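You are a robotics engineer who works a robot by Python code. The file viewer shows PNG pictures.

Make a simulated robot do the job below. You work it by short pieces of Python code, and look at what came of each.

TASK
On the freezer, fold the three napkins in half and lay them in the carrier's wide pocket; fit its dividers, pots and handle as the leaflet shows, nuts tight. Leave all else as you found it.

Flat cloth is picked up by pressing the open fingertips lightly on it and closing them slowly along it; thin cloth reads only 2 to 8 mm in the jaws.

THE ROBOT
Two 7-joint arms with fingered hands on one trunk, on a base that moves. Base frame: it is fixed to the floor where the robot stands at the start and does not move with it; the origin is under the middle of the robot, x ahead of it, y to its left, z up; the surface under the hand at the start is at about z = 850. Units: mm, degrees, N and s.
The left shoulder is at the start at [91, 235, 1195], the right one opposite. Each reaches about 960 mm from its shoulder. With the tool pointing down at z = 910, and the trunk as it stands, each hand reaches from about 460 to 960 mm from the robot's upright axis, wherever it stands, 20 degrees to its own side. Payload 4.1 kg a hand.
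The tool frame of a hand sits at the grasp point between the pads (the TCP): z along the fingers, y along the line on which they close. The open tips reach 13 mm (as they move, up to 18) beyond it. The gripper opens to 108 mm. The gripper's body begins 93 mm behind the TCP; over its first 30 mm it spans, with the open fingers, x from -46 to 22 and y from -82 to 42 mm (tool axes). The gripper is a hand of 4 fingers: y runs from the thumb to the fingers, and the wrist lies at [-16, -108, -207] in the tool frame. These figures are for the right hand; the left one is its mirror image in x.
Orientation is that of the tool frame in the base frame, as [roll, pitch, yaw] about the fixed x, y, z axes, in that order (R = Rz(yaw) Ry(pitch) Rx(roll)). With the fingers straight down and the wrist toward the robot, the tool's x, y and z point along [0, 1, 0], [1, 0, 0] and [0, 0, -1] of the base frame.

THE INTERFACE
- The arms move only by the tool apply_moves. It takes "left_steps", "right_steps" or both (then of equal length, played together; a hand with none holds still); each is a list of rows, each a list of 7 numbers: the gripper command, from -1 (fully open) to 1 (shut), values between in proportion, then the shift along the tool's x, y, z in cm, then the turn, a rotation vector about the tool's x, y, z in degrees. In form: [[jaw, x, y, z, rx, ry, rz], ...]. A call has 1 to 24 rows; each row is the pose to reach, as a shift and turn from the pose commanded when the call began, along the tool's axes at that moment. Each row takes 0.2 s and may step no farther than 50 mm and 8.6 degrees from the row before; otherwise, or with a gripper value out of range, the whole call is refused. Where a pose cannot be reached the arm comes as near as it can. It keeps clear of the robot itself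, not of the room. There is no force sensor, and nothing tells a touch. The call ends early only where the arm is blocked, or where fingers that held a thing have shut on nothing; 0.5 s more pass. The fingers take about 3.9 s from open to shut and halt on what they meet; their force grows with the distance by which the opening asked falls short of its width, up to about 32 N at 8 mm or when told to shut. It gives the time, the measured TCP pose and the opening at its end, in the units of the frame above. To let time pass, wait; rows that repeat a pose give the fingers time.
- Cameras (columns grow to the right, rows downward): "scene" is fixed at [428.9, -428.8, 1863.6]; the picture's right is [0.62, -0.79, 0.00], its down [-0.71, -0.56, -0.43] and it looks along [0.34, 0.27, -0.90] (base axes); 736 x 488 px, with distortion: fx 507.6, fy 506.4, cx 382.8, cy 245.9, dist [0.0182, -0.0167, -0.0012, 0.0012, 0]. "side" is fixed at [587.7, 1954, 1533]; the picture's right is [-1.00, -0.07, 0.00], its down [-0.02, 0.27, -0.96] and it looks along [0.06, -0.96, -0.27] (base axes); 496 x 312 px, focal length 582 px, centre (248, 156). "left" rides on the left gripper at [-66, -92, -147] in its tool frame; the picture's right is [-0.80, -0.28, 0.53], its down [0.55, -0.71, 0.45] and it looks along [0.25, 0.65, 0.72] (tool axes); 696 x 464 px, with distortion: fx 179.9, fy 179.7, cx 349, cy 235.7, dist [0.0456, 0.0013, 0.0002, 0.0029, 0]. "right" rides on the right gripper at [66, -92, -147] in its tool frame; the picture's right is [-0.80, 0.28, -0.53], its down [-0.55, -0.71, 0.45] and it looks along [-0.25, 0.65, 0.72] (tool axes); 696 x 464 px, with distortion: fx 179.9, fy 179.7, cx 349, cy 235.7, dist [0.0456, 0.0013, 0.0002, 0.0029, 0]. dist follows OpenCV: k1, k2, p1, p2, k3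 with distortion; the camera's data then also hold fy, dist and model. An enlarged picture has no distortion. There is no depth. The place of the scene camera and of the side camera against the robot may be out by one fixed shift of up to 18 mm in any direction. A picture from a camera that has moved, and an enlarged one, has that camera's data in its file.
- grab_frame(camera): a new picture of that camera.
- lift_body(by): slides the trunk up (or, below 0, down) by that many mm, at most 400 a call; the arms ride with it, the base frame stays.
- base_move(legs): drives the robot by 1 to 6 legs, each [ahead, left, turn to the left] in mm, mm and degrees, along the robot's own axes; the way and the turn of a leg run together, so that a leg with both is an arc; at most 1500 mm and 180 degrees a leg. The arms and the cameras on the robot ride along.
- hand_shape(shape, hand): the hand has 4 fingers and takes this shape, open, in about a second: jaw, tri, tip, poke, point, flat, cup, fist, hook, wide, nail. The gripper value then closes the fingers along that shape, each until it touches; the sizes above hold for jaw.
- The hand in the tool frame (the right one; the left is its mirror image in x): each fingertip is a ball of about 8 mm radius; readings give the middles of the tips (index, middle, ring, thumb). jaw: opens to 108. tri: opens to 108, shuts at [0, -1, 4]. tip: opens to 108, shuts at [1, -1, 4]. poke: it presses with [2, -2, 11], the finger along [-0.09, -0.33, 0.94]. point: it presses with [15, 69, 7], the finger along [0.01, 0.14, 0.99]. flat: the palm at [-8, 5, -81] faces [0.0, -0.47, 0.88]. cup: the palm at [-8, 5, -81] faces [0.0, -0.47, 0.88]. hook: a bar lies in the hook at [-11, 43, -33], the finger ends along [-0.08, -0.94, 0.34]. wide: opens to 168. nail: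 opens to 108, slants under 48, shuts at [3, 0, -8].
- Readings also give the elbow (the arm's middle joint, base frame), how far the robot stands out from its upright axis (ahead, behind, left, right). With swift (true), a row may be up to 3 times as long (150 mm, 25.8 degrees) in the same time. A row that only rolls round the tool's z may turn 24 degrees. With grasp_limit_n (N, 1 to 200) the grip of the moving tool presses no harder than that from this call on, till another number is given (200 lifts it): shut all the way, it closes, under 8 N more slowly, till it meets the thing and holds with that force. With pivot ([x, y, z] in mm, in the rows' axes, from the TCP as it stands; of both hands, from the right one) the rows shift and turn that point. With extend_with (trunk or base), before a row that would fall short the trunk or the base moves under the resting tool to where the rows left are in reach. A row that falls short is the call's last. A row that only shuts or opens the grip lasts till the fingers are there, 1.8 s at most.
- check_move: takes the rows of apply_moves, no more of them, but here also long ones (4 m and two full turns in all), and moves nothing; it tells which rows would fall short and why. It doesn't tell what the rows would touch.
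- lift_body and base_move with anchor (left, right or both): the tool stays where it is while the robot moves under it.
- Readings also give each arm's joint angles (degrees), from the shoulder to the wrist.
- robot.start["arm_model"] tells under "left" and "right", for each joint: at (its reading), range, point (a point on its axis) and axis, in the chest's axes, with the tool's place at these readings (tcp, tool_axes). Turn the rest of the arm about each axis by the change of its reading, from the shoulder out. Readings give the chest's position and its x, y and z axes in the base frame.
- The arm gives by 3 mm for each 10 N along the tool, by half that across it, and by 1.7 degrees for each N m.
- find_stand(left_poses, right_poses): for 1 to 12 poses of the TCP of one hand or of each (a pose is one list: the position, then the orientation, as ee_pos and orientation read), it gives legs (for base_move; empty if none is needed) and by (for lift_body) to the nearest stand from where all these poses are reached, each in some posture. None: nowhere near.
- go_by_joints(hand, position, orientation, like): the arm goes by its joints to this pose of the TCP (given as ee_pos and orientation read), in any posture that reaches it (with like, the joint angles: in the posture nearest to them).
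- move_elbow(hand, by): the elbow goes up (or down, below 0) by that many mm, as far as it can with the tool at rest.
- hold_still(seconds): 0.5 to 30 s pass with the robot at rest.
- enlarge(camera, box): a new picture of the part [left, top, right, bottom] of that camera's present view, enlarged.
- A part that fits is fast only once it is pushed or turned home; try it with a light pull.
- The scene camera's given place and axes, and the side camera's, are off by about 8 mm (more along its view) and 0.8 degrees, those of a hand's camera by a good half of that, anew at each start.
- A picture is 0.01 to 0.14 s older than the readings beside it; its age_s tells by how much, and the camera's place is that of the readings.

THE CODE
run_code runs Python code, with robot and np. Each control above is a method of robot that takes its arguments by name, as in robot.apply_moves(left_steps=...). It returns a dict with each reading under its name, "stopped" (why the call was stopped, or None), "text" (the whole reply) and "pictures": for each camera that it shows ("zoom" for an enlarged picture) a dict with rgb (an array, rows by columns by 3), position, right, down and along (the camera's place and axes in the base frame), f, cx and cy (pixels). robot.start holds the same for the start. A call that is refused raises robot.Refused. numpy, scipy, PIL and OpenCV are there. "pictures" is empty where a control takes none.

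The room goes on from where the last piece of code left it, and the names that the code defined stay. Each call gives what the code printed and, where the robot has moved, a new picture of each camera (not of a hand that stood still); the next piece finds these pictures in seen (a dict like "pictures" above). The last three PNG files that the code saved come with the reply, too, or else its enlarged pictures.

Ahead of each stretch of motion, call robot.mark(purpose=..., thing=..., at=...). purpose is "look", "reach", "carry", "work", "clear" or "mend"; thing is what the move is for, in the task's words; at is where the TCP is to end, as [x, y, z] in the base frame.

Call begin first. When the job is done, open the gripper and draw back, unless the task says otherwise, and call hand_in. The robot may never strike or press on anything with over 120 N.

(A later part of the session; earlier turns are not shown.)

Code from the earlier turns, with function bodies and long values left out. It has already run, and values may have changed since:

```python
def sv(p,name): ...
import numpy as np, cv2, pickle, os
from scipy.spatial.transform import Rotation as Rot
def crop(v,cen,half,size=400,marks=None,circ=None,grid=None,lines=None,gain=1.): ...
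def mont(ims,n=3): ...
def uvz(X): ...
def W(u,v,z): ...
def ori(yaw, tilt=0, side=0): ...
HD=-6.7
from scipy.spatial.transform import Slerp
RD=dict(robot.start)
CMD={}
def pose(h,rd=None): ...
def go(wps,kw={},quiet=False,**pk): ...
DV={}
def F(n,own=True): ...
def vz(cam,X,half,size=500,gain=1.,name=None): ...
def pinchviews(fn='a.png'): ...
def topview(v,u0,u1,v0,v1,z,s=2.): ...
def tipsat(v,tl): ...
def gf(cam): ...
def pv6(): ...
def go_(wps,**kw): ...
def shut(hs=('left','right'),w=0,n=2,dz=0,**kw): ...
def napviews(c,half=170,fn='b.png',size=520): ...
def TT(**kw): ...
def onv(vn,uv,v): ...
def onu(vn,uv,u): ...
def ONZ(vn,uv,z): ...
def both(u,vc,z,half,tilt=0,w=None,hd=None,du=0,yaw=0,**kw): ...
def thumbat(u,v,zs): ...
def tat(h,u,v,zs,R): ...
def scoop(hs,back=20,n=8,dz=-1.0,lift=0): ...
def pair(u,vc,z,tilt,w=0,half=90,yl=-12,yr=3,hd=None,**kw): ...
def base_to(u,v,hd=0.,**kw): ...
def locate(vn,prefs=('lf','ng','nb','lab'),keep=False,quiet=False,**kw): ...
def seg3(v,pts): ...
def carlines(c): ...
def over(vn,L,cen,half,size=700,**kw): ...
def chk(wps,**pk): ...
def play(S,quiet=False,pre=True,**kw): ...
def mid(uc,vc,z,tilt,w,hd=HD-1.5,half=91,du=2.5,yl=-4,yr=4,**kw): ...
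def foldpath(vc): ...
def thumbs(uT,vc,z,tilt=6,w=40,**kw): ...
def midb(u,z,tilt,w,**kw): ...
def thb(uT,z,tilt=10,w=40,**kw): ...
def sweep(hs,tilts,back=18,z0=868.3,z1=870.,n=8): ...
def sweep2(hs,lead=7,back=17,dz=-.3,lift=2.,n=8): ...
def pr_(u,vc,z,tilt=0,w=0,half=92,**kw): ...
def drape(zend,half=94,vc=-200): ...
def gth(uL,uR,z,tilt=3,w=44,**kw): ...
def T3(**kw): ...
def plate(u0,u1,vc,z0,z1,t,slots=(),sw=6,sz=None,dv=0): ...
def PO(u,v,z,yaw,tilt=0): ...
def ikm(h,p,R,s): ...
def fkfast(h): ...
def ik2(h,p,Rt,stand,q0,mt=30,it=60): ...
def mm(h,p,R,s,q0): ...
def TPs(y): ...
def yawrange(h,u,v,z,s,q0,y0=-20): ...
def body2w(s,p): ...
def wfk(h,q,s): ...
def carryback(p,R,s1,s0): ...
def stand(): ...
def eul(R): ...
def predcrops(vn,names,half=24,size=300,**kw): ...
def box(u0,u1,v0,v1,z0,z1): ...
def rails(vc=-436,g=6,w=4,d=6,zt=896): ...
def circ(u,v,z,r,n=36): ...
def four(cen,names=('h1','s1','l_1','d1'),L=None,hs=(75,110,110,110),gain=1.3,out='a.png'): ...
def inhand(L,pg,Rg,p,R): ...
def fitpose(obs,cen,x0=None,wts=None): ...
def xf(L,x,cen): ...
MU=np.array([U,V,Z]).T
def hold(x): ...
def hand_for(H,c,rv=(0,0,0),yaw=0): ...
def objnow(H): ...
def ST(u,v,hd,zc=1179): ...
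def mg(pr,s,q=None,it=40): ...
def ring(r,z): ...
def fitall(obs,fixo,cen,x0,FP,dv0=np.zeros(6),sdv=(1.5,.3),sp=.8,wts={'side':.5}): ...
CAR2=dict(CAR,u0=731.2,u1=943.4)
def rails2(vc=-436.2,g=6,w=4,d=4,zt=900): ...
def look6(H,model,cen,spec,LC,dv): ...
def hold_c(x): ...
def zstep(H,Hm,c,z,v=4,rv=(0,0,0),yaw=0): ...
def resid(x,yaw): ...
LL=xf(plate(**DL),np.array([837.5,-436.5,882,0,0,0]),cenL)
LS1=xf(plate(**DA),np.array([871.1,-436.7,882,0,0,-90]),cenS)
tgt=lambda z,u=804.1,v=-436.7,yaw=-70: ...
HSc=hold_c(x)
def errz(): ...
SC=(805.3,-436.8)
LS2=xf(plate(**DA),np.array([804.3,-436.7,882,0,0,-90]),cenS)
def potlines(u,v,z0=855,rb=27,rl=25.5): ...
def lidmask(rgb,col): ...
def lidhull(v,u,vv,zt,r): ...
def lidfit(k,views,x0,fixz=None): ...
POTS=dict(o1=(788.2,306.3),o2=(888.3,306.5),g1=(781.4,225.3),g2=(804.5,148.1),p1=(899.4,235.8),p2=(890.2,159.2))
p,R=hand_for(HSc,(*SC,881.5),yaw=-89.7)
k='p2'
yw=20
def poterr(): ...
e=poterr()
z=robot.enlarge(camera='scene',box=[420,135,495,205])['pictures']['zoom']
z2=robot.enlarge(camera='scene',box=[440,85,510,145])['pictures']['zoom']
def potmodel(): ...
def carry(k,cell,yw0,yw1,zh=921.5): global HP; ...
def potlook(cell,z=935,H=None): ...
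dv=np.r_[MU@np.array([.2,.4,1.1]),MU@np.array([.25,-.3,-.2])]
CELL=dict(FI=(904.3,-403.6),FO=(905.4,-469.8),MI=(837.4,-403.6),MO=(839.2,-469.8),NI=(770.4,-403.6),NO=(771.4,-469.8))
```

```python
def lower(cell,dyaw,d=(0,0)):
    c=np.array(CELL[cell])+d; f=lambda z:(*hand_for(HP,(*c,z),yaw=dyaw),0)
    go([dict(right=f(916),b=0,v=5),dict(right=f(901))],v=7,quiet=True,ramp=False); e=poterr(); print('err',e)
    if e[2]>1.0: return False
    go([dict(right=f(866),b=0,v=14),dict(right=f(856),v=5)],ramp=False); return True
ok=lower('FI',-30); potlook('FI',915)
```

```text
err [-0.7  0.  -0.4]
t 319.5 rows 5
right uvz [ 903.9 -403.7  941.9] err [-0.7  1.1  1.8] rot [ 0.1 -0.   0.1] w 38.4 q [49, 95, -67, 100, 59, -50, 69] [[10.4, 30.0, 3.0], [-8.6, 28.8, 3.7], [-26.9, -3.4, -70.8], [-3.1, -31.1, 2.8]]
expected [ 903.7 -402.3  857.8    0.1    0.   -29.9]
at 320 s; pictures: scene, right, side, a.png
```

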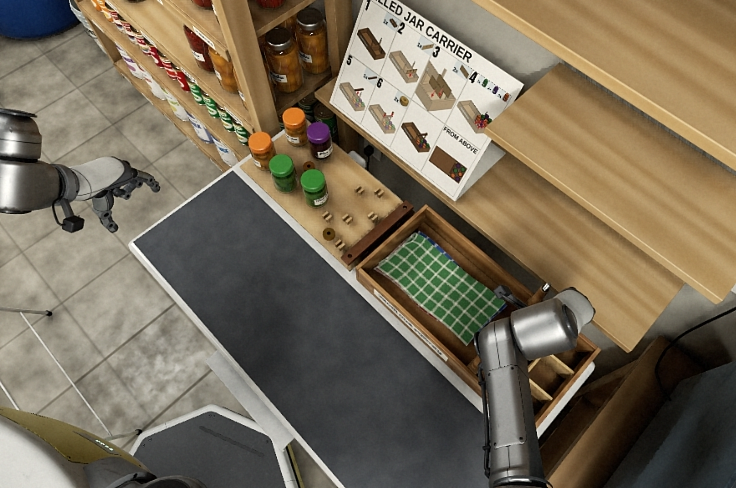

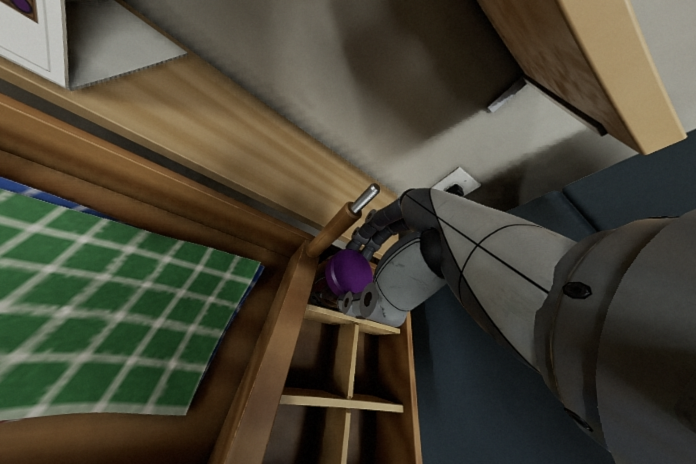

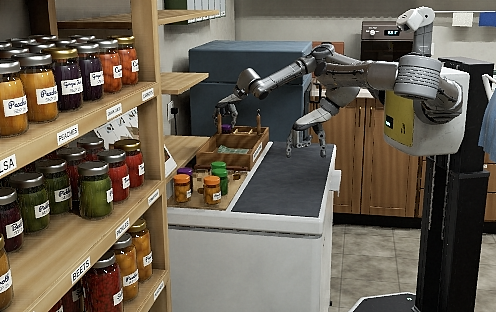

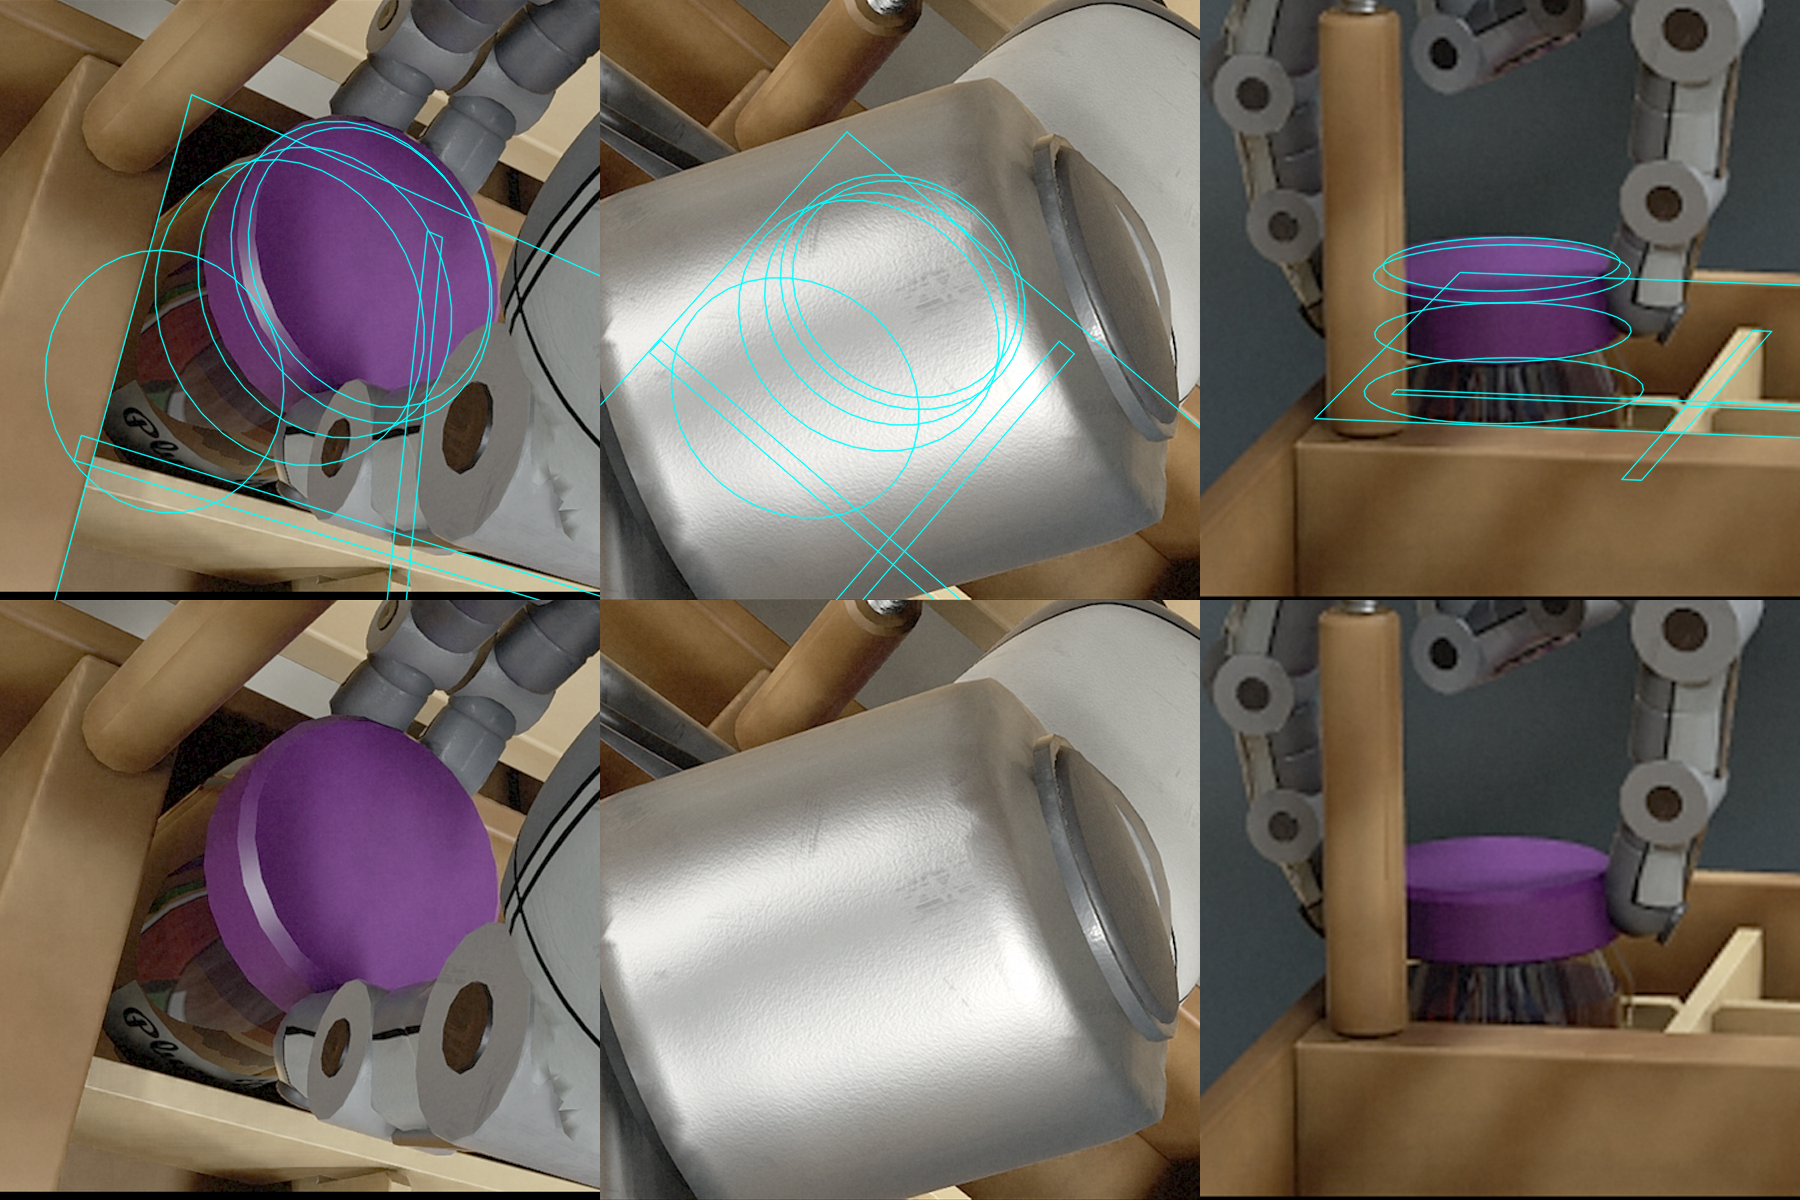

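```python
NAME={'p':'purple pot','g':'green pot','o':'orange pot'}
def release_and_fetch(kprev,k,yw,w=62,zup=1052):
    p,R=CMD['right']; c=uvz(p); p=p+[0,0,1.5]
    robot.mark(purpose='clear',thing=NAME[kprev[0]],at=W(c[0],c[1],zup).tolist())
    go([dict(right=(p,R,w),gv=100)],quiet=True)
    robot.mark(purpose='reach',thing=NAME[k[0]],at=W(*POTS[k],939.5).tolist())
    Rm=Slerp([0,1],Rot.from_matrix(np.array([R,ori(HD+yw)])))(.3).as_matrix()
    go([dict(right=(p+[0,0,22],R,w),v=16,b=0),dict(right=(W(c[0],c[1],zup),R,w+2),v=38,b=16),dict(right=(W((c[0]+POTS[k][0])/2,-250,zup),Rm,66),b=60),dict(right=(W(*POTS[k],1015),ori(HD+yw),66),b=45),dict(right=(W(*POTS[k],962),ori(HD+yw),66),v=25,b=0),dict(right=(W(*POTS[k],939.5),ori(HD+yw),66),v=14)])
    e=poterr()
    if np.abs(e).max()>2.5: raise RuntimeError('off %s'%e)
    shut(('right',),n=1)
    if not 34<RD['right_width']<50: raise RuntimeError('grip')
release_and_fetch('p2','g2',20)
carry('g2','FO',20,20); potlook('FO')
```

```text
t 326.0 rows 22
right uvz [804.5 149.  939.8] err [0.  0.9 0.3] rot [ 0.  -0.  -0.2] w 65.7 q [74, 42, -73, 100, 46, -77, 80] [[8.7, 41.5, 3.9], [-10.1, 40.9, 4.2], [-27.1, -7.9, -59.8], [-4.3, -41.4, 3.8]]
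t 327.7 rows 1
right uvz [804.7 148.8 939.8] err [0.2 0.7 0.3] rot [ 0.  -0.  -0.2] w 39.5 q [74, 42, -73, 100, 46, -77, 80] [[9.6, 29.0, 3.8], [-11.4, 28.8, 3.3], [-27.1, -7.8, -65.1], [-3.1, -30.9, 3.4]]
t 333.6 rows 23
right uvz [ 905.3 -468.4 1005.3] err [-0.3  0.7 -0.5] rot [0.1 0.1 0.1] w 38.0 q [50, 100, -59, 86, 102, -44, 3] [[10.0, 29.2, 4.6], [-7.5, 30.7, 4.4], [-27.5, -3.9, -71.2], [-3.1, -30.9, 3.4]]
expected [ 904.9 -469.   921.     0.1    0.1    0.1]
at 334 s; pictures: scene, right, side, a.png
```

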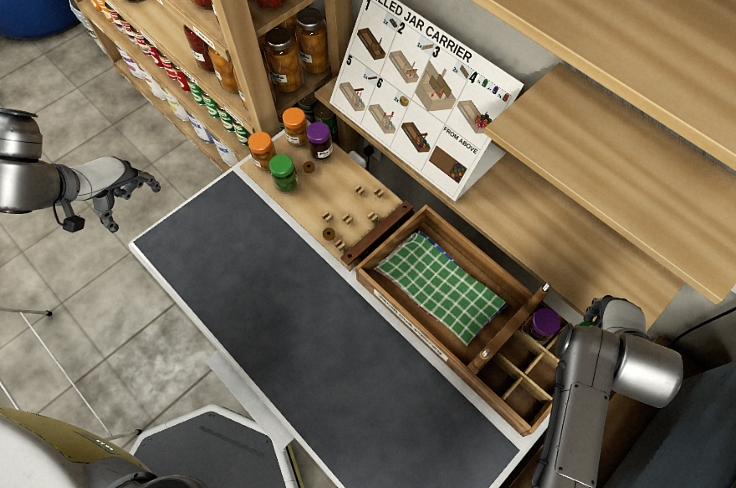

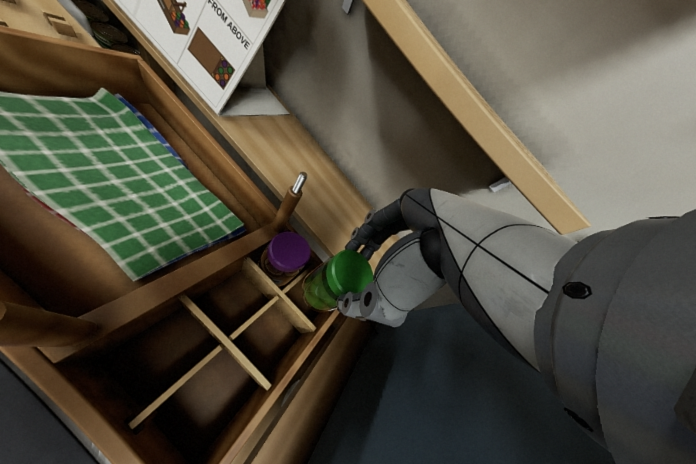

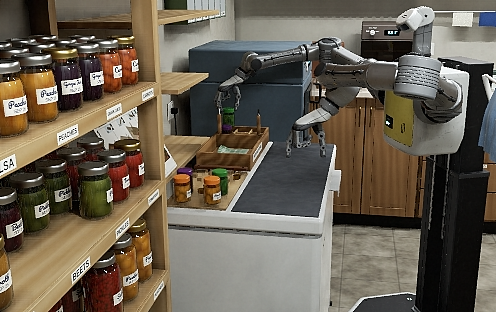

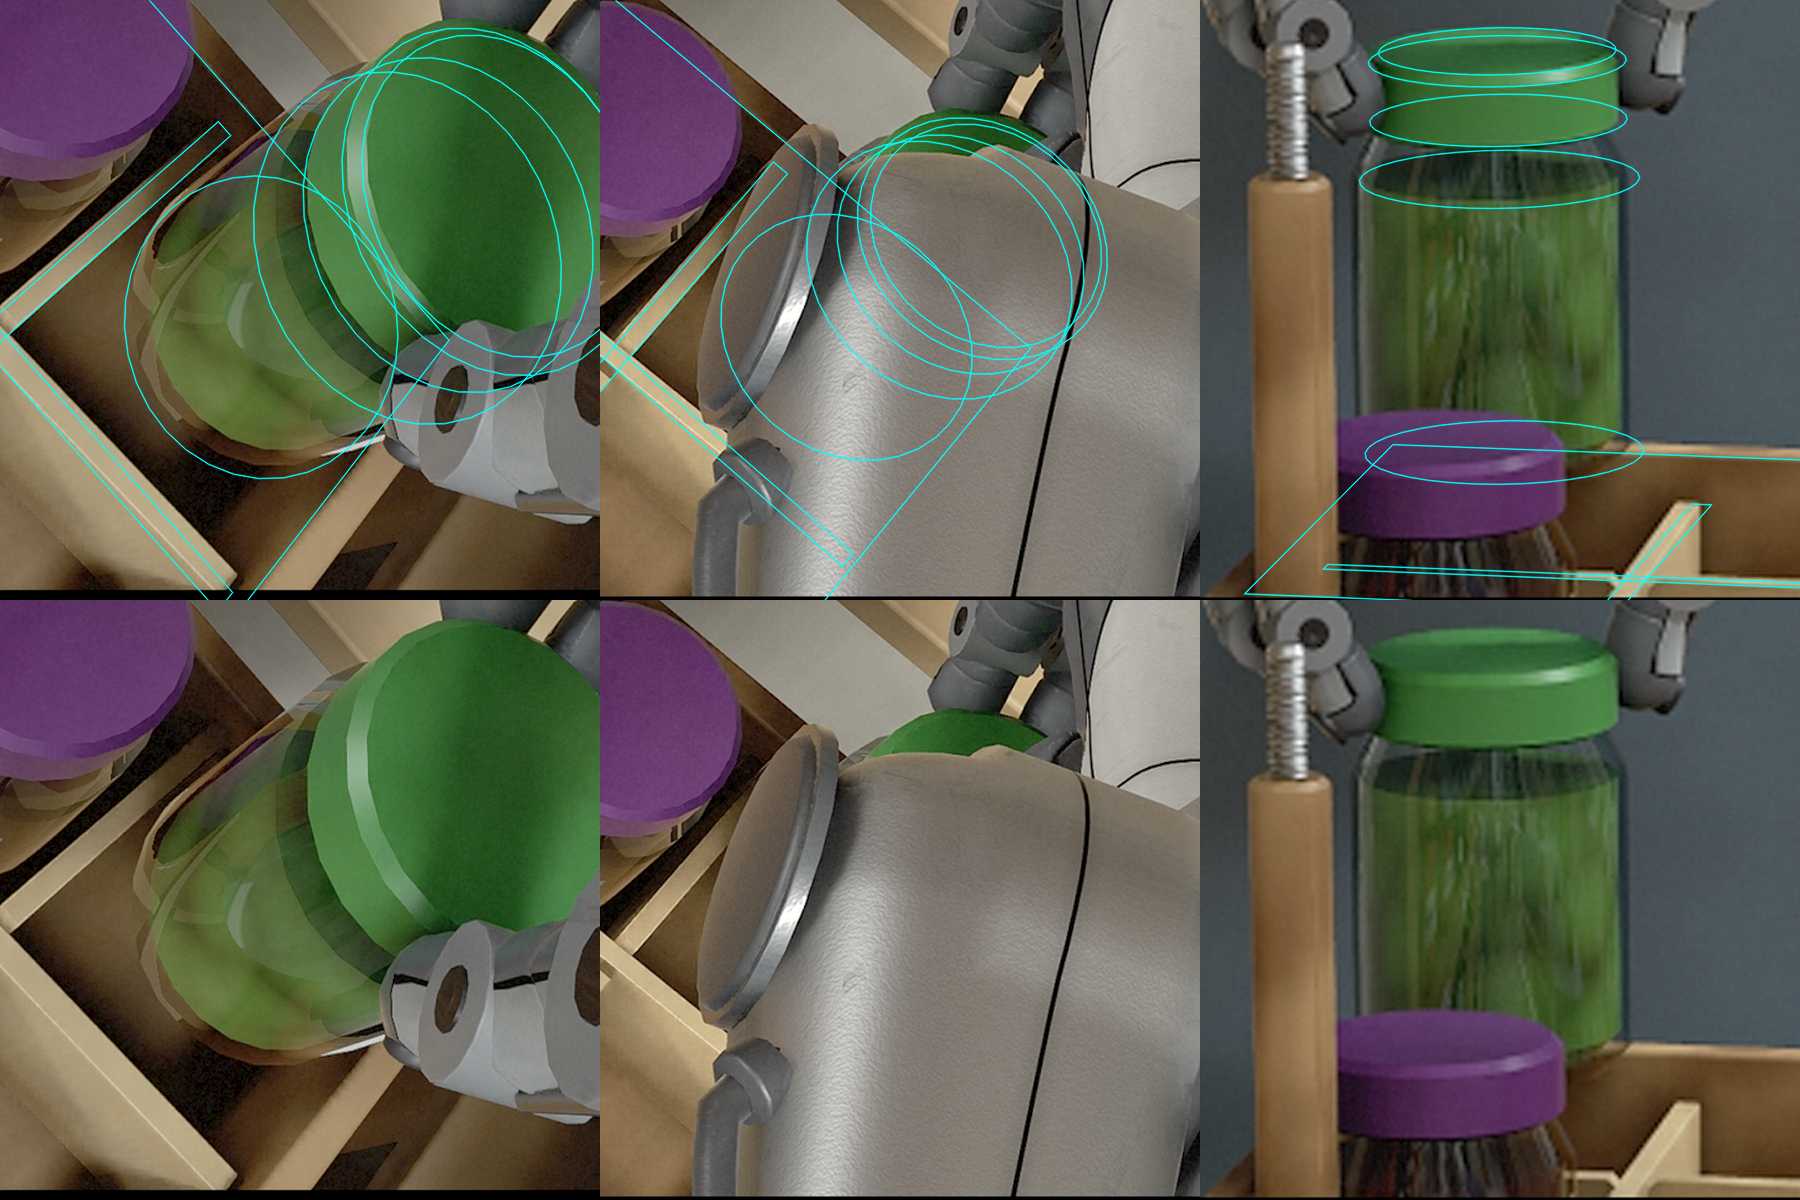

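```python
ok=lower('FO',0,(-.7,-.5))
if ok and .5<errz()<4:
    release_and_fetch('g2','g1',40)
    carry('g1','MI',40,58); potlook('MI')
else: potlook('FO',915)
```

```text
err [-0.8  0.8 -0.8]
t 336.4 rows 5
right uvz [ 904.2 -468.7  941.9] err [-0.8  0.9  1.6] rot [0.1 0.1 0.1] w 38.4 q [48, 98, -65, 86, 101, -35, 3] [[9.7, 29.1, 3.7], [-8.9, 30.2, 4.4], [-27.5, -3.9, -71.2], [-3.1, -30.9, 3.4]]
t 344.8 rows 26
right uvz [781.7 226.1 939.5] err [0.3 0.8 0. ] rot [-0.1 -0.2 -0.2] w 65.4 q [76, 36, -73, 93, 50, -67, 62] [[10.4, 39.9, 4.7], [-9.0, 40.0, 4.7], [-26.3, -8.5, -60.4], [-3.9, -39.9, 2.6]]
t 346.5 rows 1
right uvz [781.4 226.4 939.5] err [0.  1.1 0. ] rot [-0.  -0.1 -0.2] w 38.4 q [76, 36, -73, 93, 50, -67, 62] [[10.6, 28.9, 3.2], [-10.5, 28.0, 4.2], [-26.4, -6.9, -65.7], [-3.5, -30.4, 3.3]]
t 352.4 rows 23
right uvz [ 837.  -402.1 1005.3] err [-0.   0.4 -0.2] rot [ 0.   0.  -0.1] w 37.2 q [47, 102, -52, 90, 128, -54, -42] [[9.0, 29.1, 4.3], [-9.9, 27.9, 3.5], [-27.7, -4.3, -70.9], [-3.5, -30.4, 3.3]]
expected [ 837.4 -403.2  921.3    0.     0.    17.9]
at 352 s; pictures: scene, right, side, a.png
```

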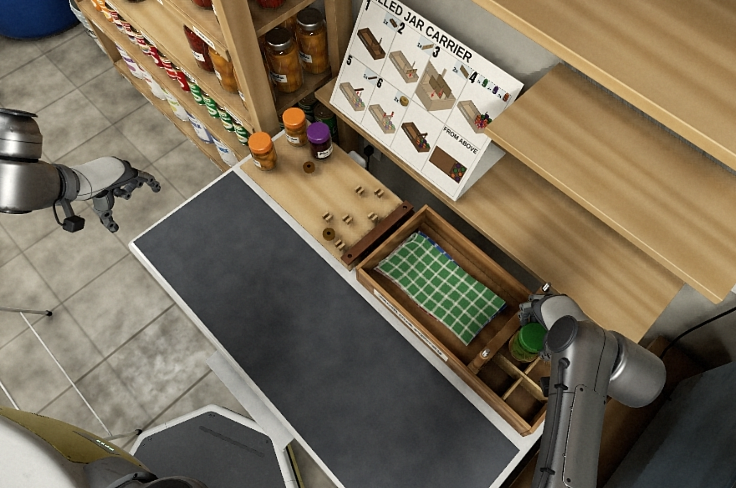

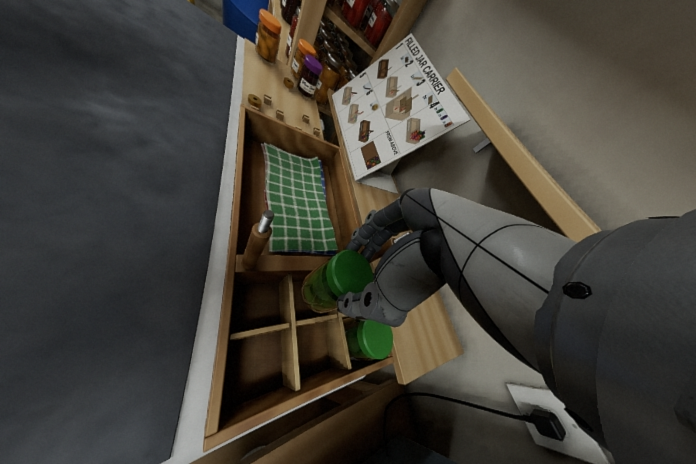

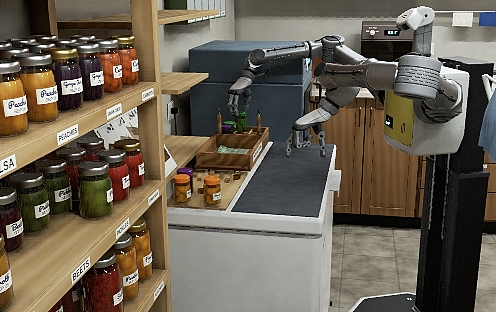

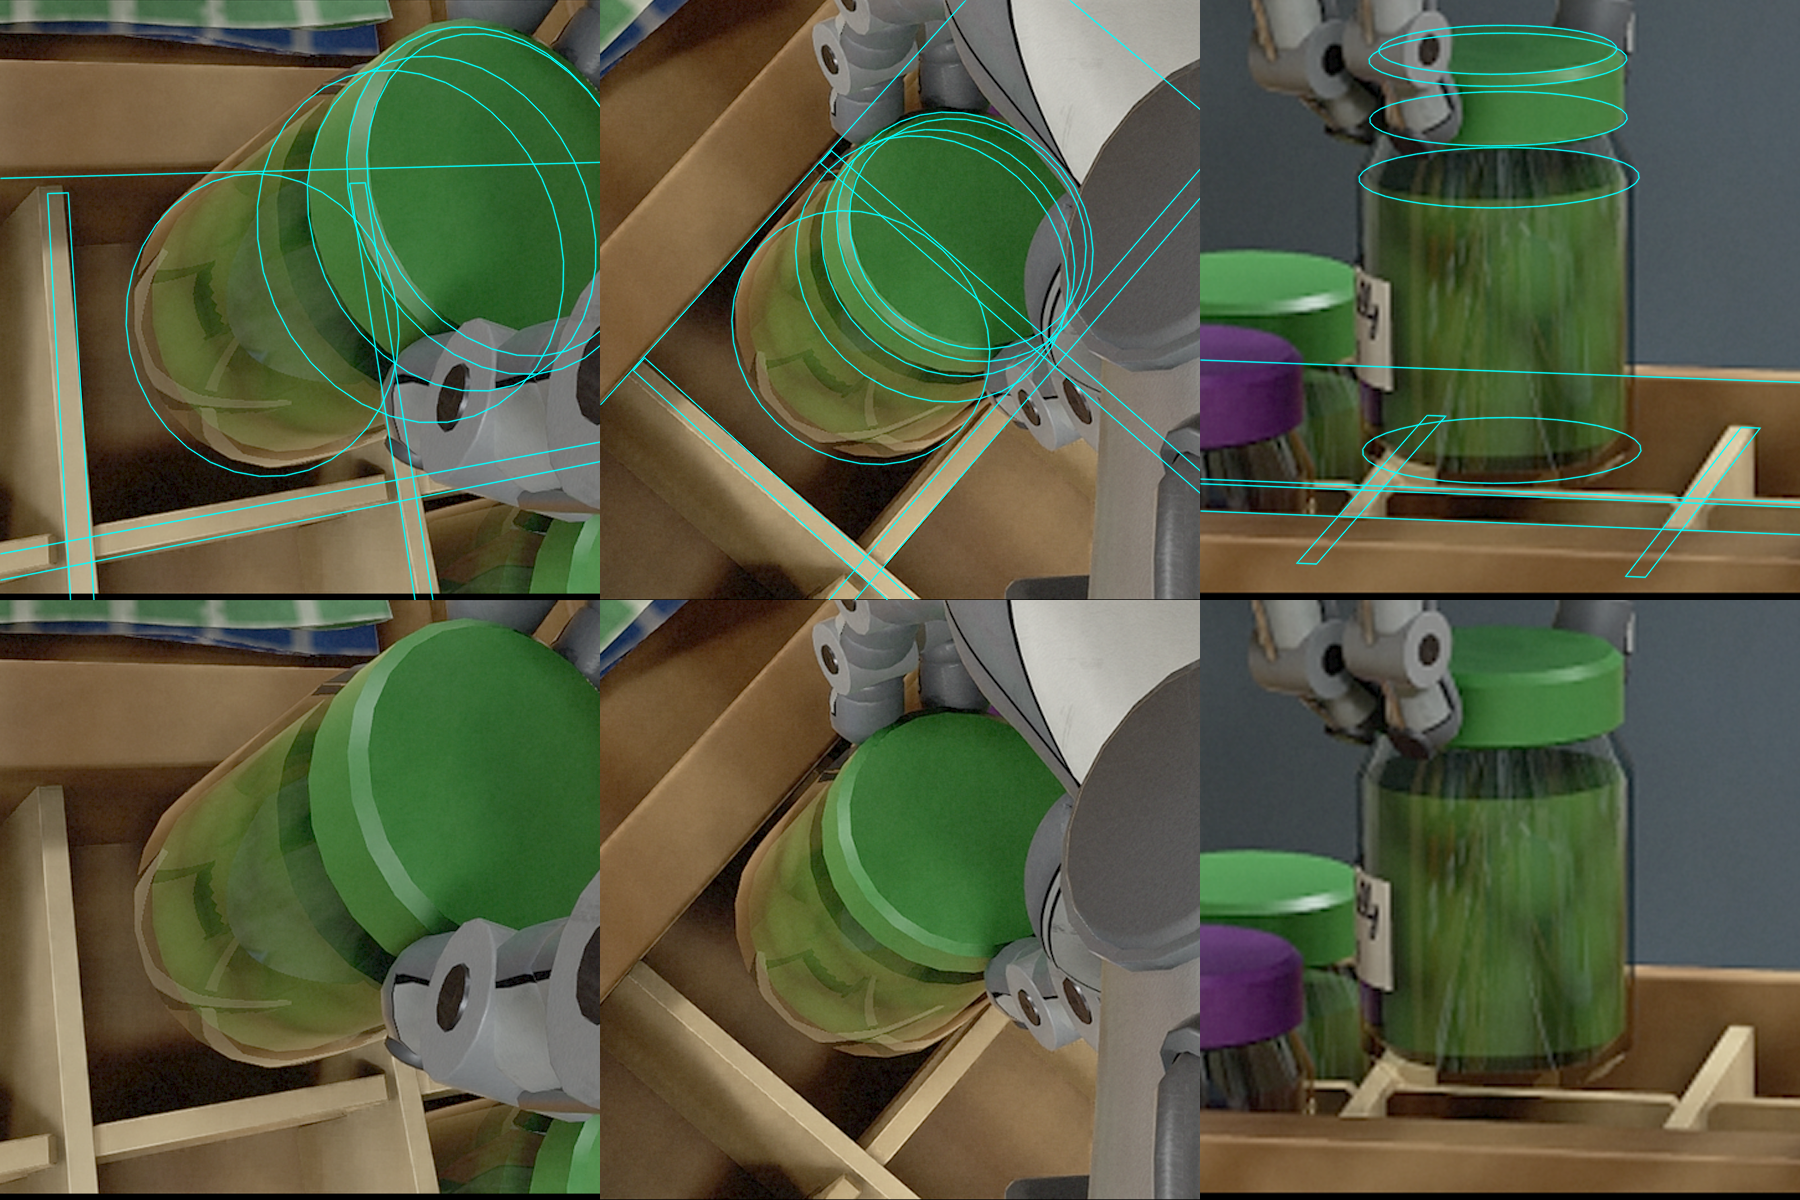

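```python
ok=lower('MI',18,(-.6,-.6))
if ok and .5<errz()<4:
    release_and_fetch('g1','o1',45,w=61)
    carry('o1','MO',45,45); potlook('MO')
else: potlook('MI',915)
```

```text
err [-0.7  0.7 -0.7]
t 355.2 rows 5
right uvz [ 835.8 -401.6  941.4] err [-0.7  1.5  1.4] rot [-0.1 -0.1 -0.1] w 37.2 q [45, 100, -58, 90, 129, -47, -46] [[11.4, 29.9, 3.7], [-9.1, 29.1, 3.9], [-27.7, -4.3, -70.9], [-3.5, -30.4, 3.3]]
t 363.2 rows 26
right uvz [787.8 308.7 939.1] err [-0.4  2.4 -0.4] rot [ 0.  -0.   0.1] w 65.4 q [80, 24, -73, 76, 54, -62, 52] [[8.7, 39.9, 4.8], [-9.1, 40.5, 5.1], [-27.5, -7.8, -60.2], [-4.2, -39.6, 2.7]]
t 365.9 rows 1
right uvz [788.4 306.6 939.3] err [ 0.2  0.3 -0.2] rot [0.1 0.  0.1] w 38.8 q [80, 24, -73, 76, 54, -62, 52] [[9.5, 25.9, 5.0], [-8.7, 28.4, 4.3], [-27.4, -3.9, -70.4], [-3.3, -33.3, 3.4]]
t 373.6 rows 26
right uvz [ 838.6 -468.9 1004.8] err [-0.8  0.7 -0.5] rot [-0.   0.1  0.1] w 35.7 q [43, 106, -53, 87, 130, -50, -38] [[9.4, 25.2, 4.0], [-9.1, 26.6, 5.1], [-27.4, -3.9, -70.4], [-3.3, -33.3, 3.4]]
expected [ 838.2 -469.1  921.    -0.     0.1    0.1]
at 374 s; pictures: scene, right, side, a.png
```

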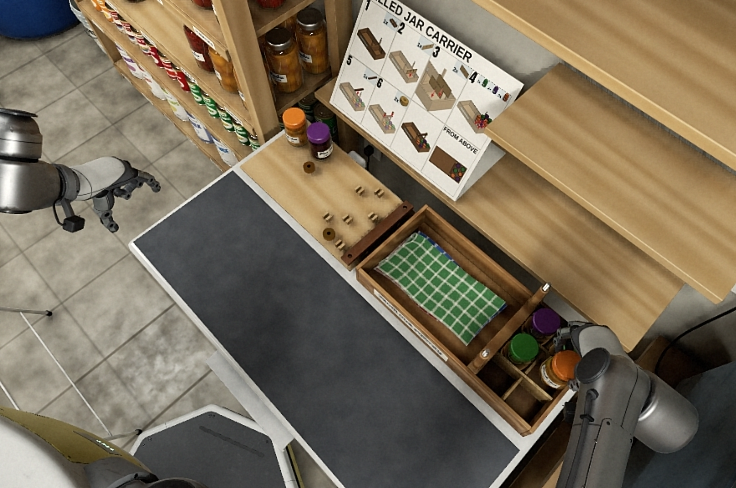

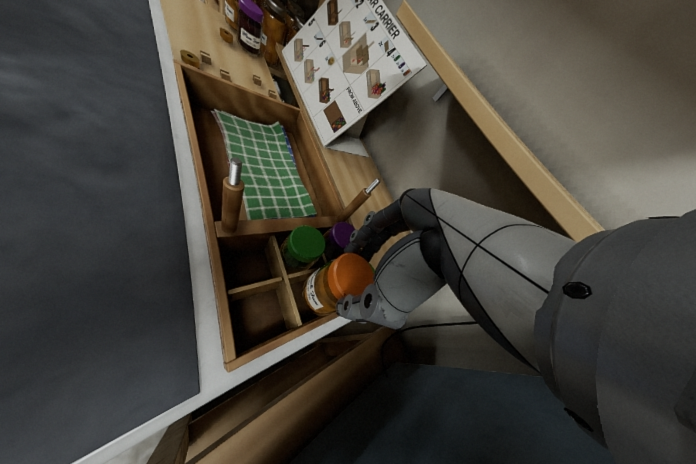

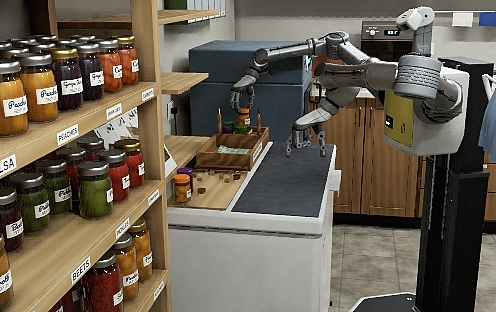

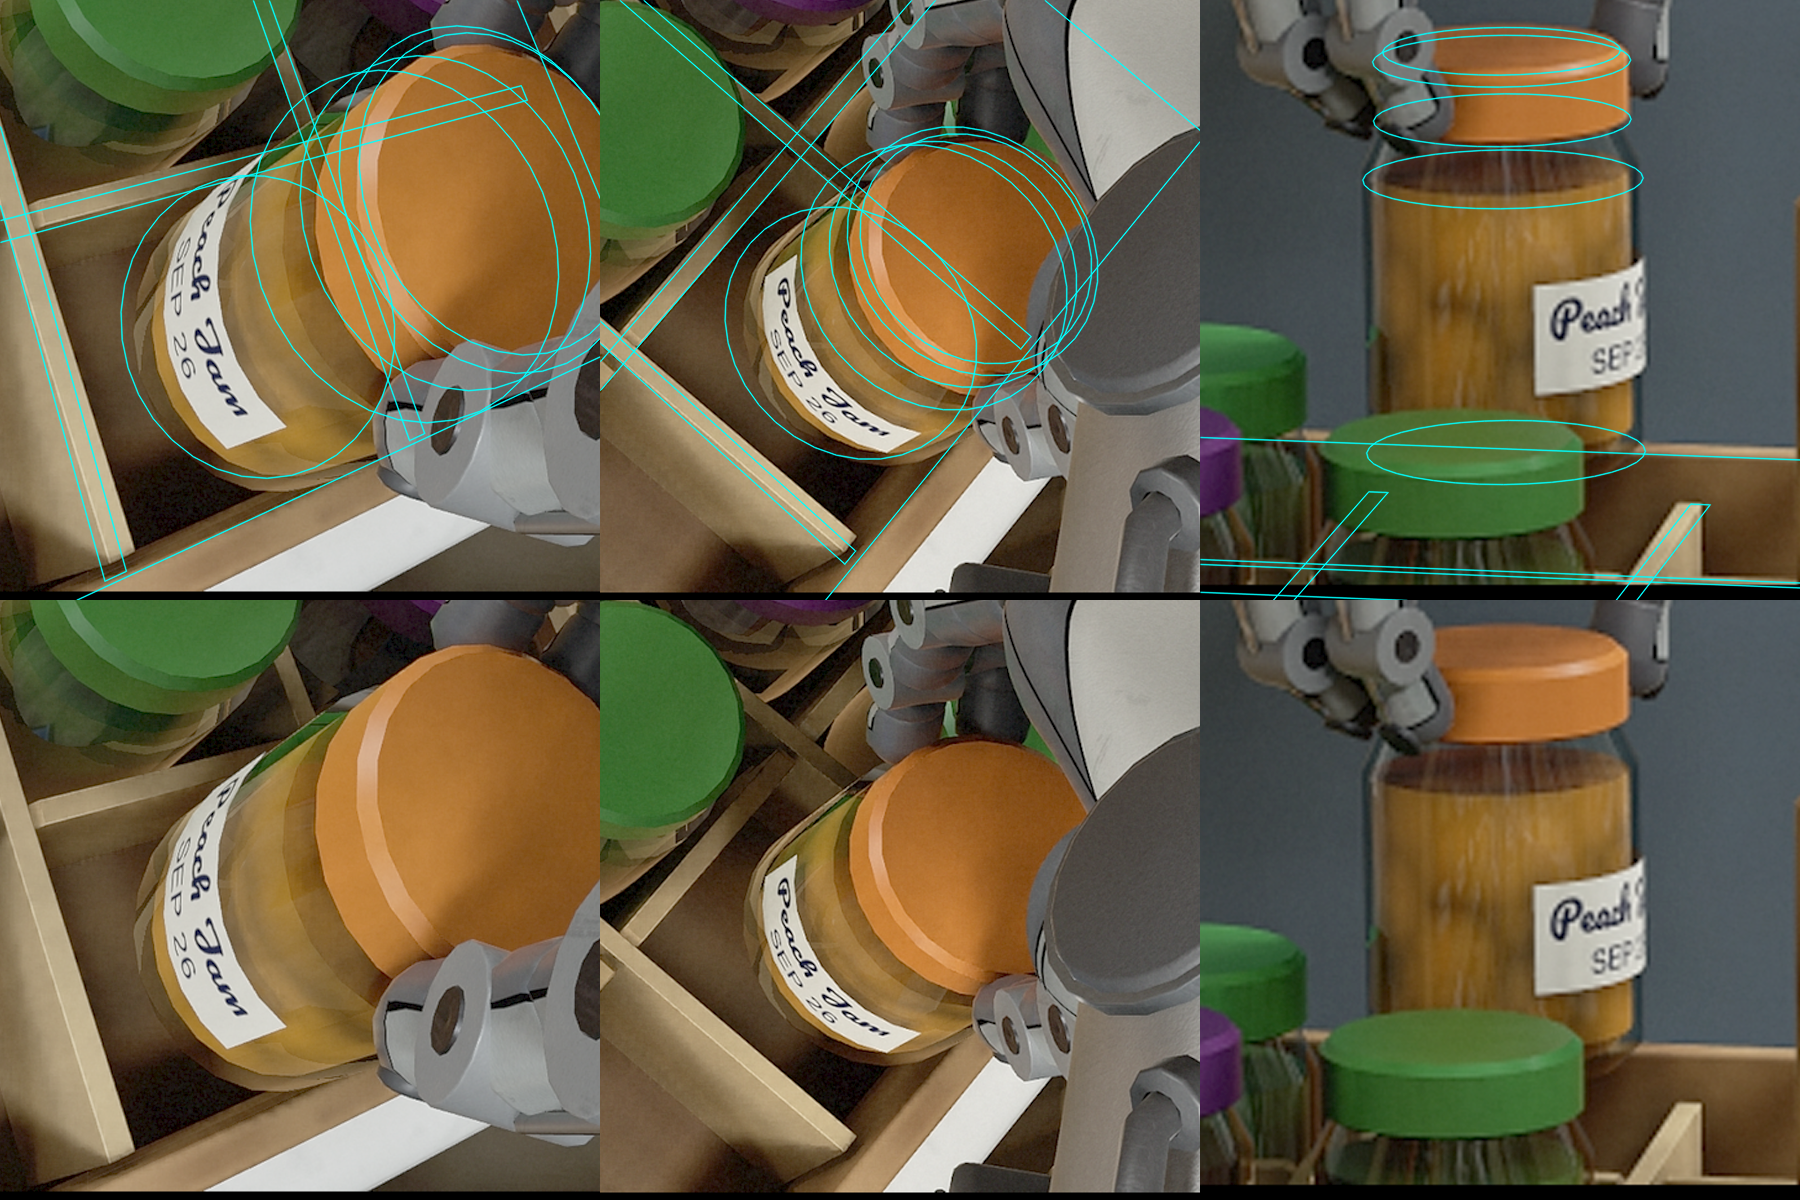

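```python
def lidfit2(col,views,x0,band=3.5):
    x=np.array(x0,float)
    for outer in range(2):
        data=[]
        for n in views:
            v=F(n); rgb=v['rgb']; h=cv2.cvtColor(rgb,cv2.COLOR_RGB2HSV).astype(int); H,S,Vv=h[...,0],h[...,1],h[...,2]
            m={'o':(H>=7)&(H<=16)&(S>140)&(Vv>110),'g':(H>=50)&(H<=70)&(S>80)&(Vv>70),'p':(H>=135)&(H<=158)&(S>80)&(Vv>60)}[col]
            m=cv2.morphologyEx(m.astype(np.uint8),cv2.MORPH_OPEN,np.ones((5,5),np.uint8))
            cs,_=cv2.findContours(m,cv2.RETR_LIST,cv2.CHAIN_APPROX_NONE); pts=np.vstack([c[:,0] for c in cs]).astype(float)[::3]
            pts=pts[(pts.min(1)>3)&(pts.max(1)<590)]
            s=v['f']/((W(*x[:3])-v['position'])@v['along']); hull=lidhull(v,*x,25.5)
            d=np.array([cv2.pointPolygonTest(hull,tuple(p),True) for p in pts])/s; data.append((v,pts[abs(d)<band/(1+outer)],s))
        def res(x):
            return np.concatenate([np.array([cv2.pointPolygonTest(hl,(float(p[0]),float(p[1])),True) for p in pts])/s for v,pts,s in data for hl in [lidhull(v,*x,25.5)]])
        for it in range(8):
            f=res(x); J=np.array([(res(x+.2*e)-res(x-.2*e))/.4 for e in np.eye(3)]).T; w=1/(1+(f/(1.0 if it<3 else .35))**2)
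            x-=np.linalg.solve(J.T@(J*w[:,None])+.5*np.eye(3),J.T@(w*f))
    return x,np.median(abs(f))
xl,e=lidfit2('o',['y0','y1','y2'],[838.3,-474,1006.3]); print(xl.round(1),e)
L=potlines(xl[0],xl[1],xl[2]-84,27.7,25.5)
sv(mont([crop(F('y%d'%i),(300,300),300,600,lines=[seg3(F('y%d'%i),l) for l in L]) for i in range(3)],3),'a.png')
```

```text
[ 840.1 -473.4 1005.5] 0.4629380894662767
at 374 s; pictures: a.png
```

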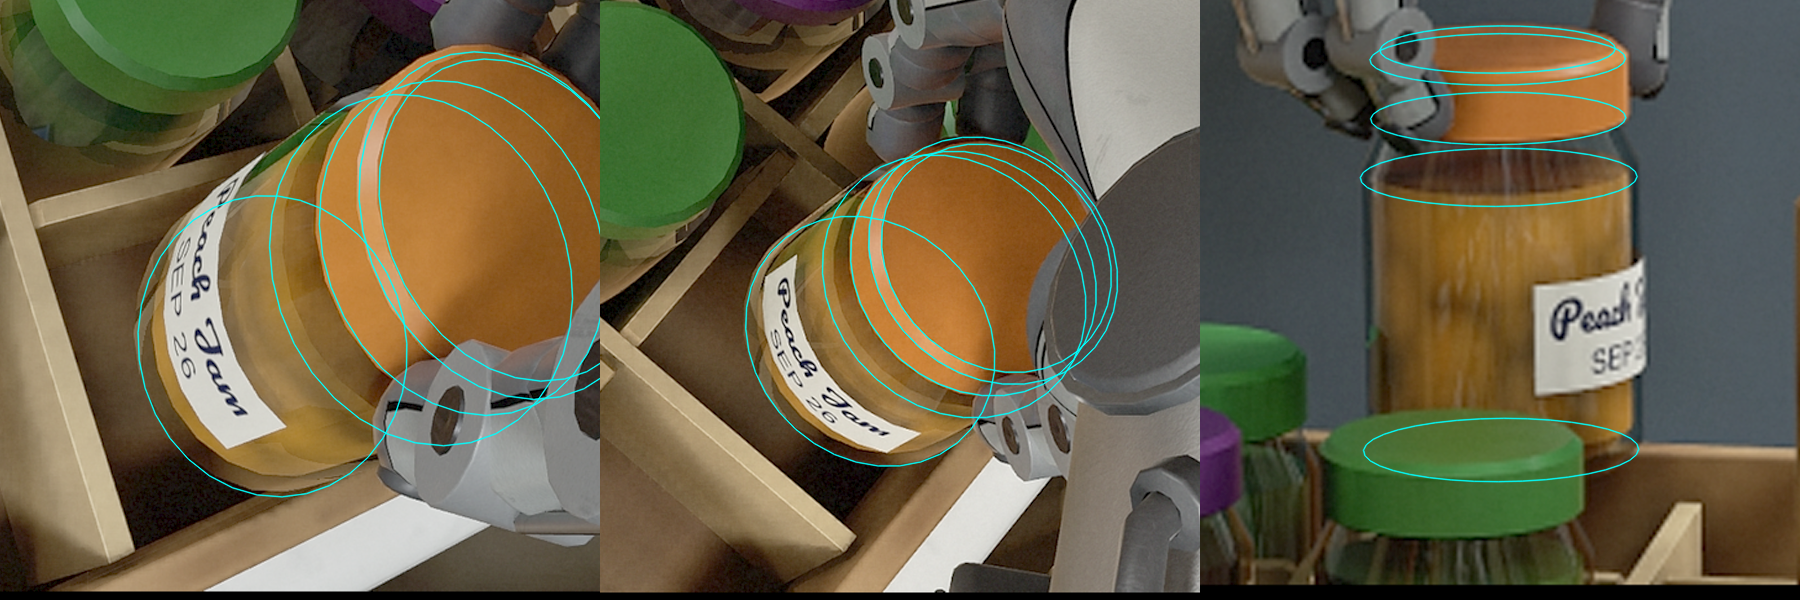

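```python
ok=lower('MO',0,(0,3.2))
if ok and .5<errz()<4:
    CMD_keep=CMD['right']
    p,R=CMD['right']
    # open and centre the fingers round the lid in one row
    robot.mark(purpose='clear',thing='orange pot',at=W(839,-469,1052).tolist())
    go([dict(right=(p+[0,0,1.5],R,52),gv=100)],quiet=True)
    go([dict(right=(p+W(0,-2.2,1.5),R,60),gv=100)],quiet=True)
    def fetch(k,yw,w,zup=1052):
        p,R=CMD['right']; c=uvz(p)
        robot.mark(purpose='reach',thing=NAME[k[0]],at=W(*POTS[k],939.5).tolist())
        Rm=Slerp([0,1],Rot.from_matrix(np.array([R,ori(HD+yw)])))(.3).as_matrix()
        go([dict(right=(p+[0,0,22],R,w),v=16,b=0),dict(right=(W(c[0],c[1],zup),R,w+2),v=38,b=16),dict(right=(W((c[0]+POTS[k][0])/2,-250,zup),Rm,66),b=60),dict(right=(W(*POTS[k],1015),ori(HD+yw),66),b=45),dict(right=(W(*POTS[k],962),ori(HD+yw),66),v=22,b=0),dict(right=(W(*POTS[k],939.5),ori(HD+yw),66),v=10)])
        e=poterr()
        if np.abs(e).max()>3: raise RuntimeError('off %s'%e)
        shut(('right',),n=1)
        if not 33<RD['right_width']<50: raise RuntimeError('grip')
    fetch('o2',38,60)
    carry('o2','NI',38,55); potlook('NI')
else: potlook('MO',915)
```

```text
err [-0.9  0.8 -0.5]
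t 376.4 rows 5
right uvz [ 838.4 -465.3  941.3] err [-1.   1.1  1.5] rot [-0.   0.1  0.1] w 35.7 q [44, 104, -61, 87, 131, -42, -42] [[8.6, 24.8, 4.3], [-9.1, 26.6, 5.1], [-27.4, -3.9, -70.4], [-3.3, -33.3, 3.4]]
t 385.9 rows 28
right uvz [888.6 306.2 939.3] err [ 0.3 -0.3 -0.2] rot [-0.   0.2 -0.2] w 66.9 q [85, 14, -72, 44, 63, -55, 38] [[9.0, 41.6, 5.1], [-9.1, 40.0, 3.7], [-27.0, -8.5, -60.4], [-3.8, -41.1, 3.3]]
t 387.6 rows 1
right uvz [888.3 306.6 938.9] err [-0.   0.1 -0.6] rot [-0.1  0.3 -0.2] w 40.3 q [85, 14, -72, 44, 64, -55, 38] [[9.6, 29.0, 4.6], [-10.5, 28.7, 3.8], [-27.0, -7.4, -65.3], [-2.7, -31.0, 3.3]]
t 395.3 rows 26
right uvz [ 769.7 -402.9 1003.7] err [-0.7  0.6 -1.2] rot [-0.2  0.1  0. ] w 38.8 q [42, 114, -55, 105, 132, -43, -39] [[9.6, 29.0, 4.6], [-8.6, 29.5, 3.5], [-27.5, -4.8, -70.7], [-2.7, -31.0, 3.3]]
expected [ 769.5 -403.2  920.3   -0.1    0.1   17. ]
at 395 s; pictures: scene, right, side, a.png
```

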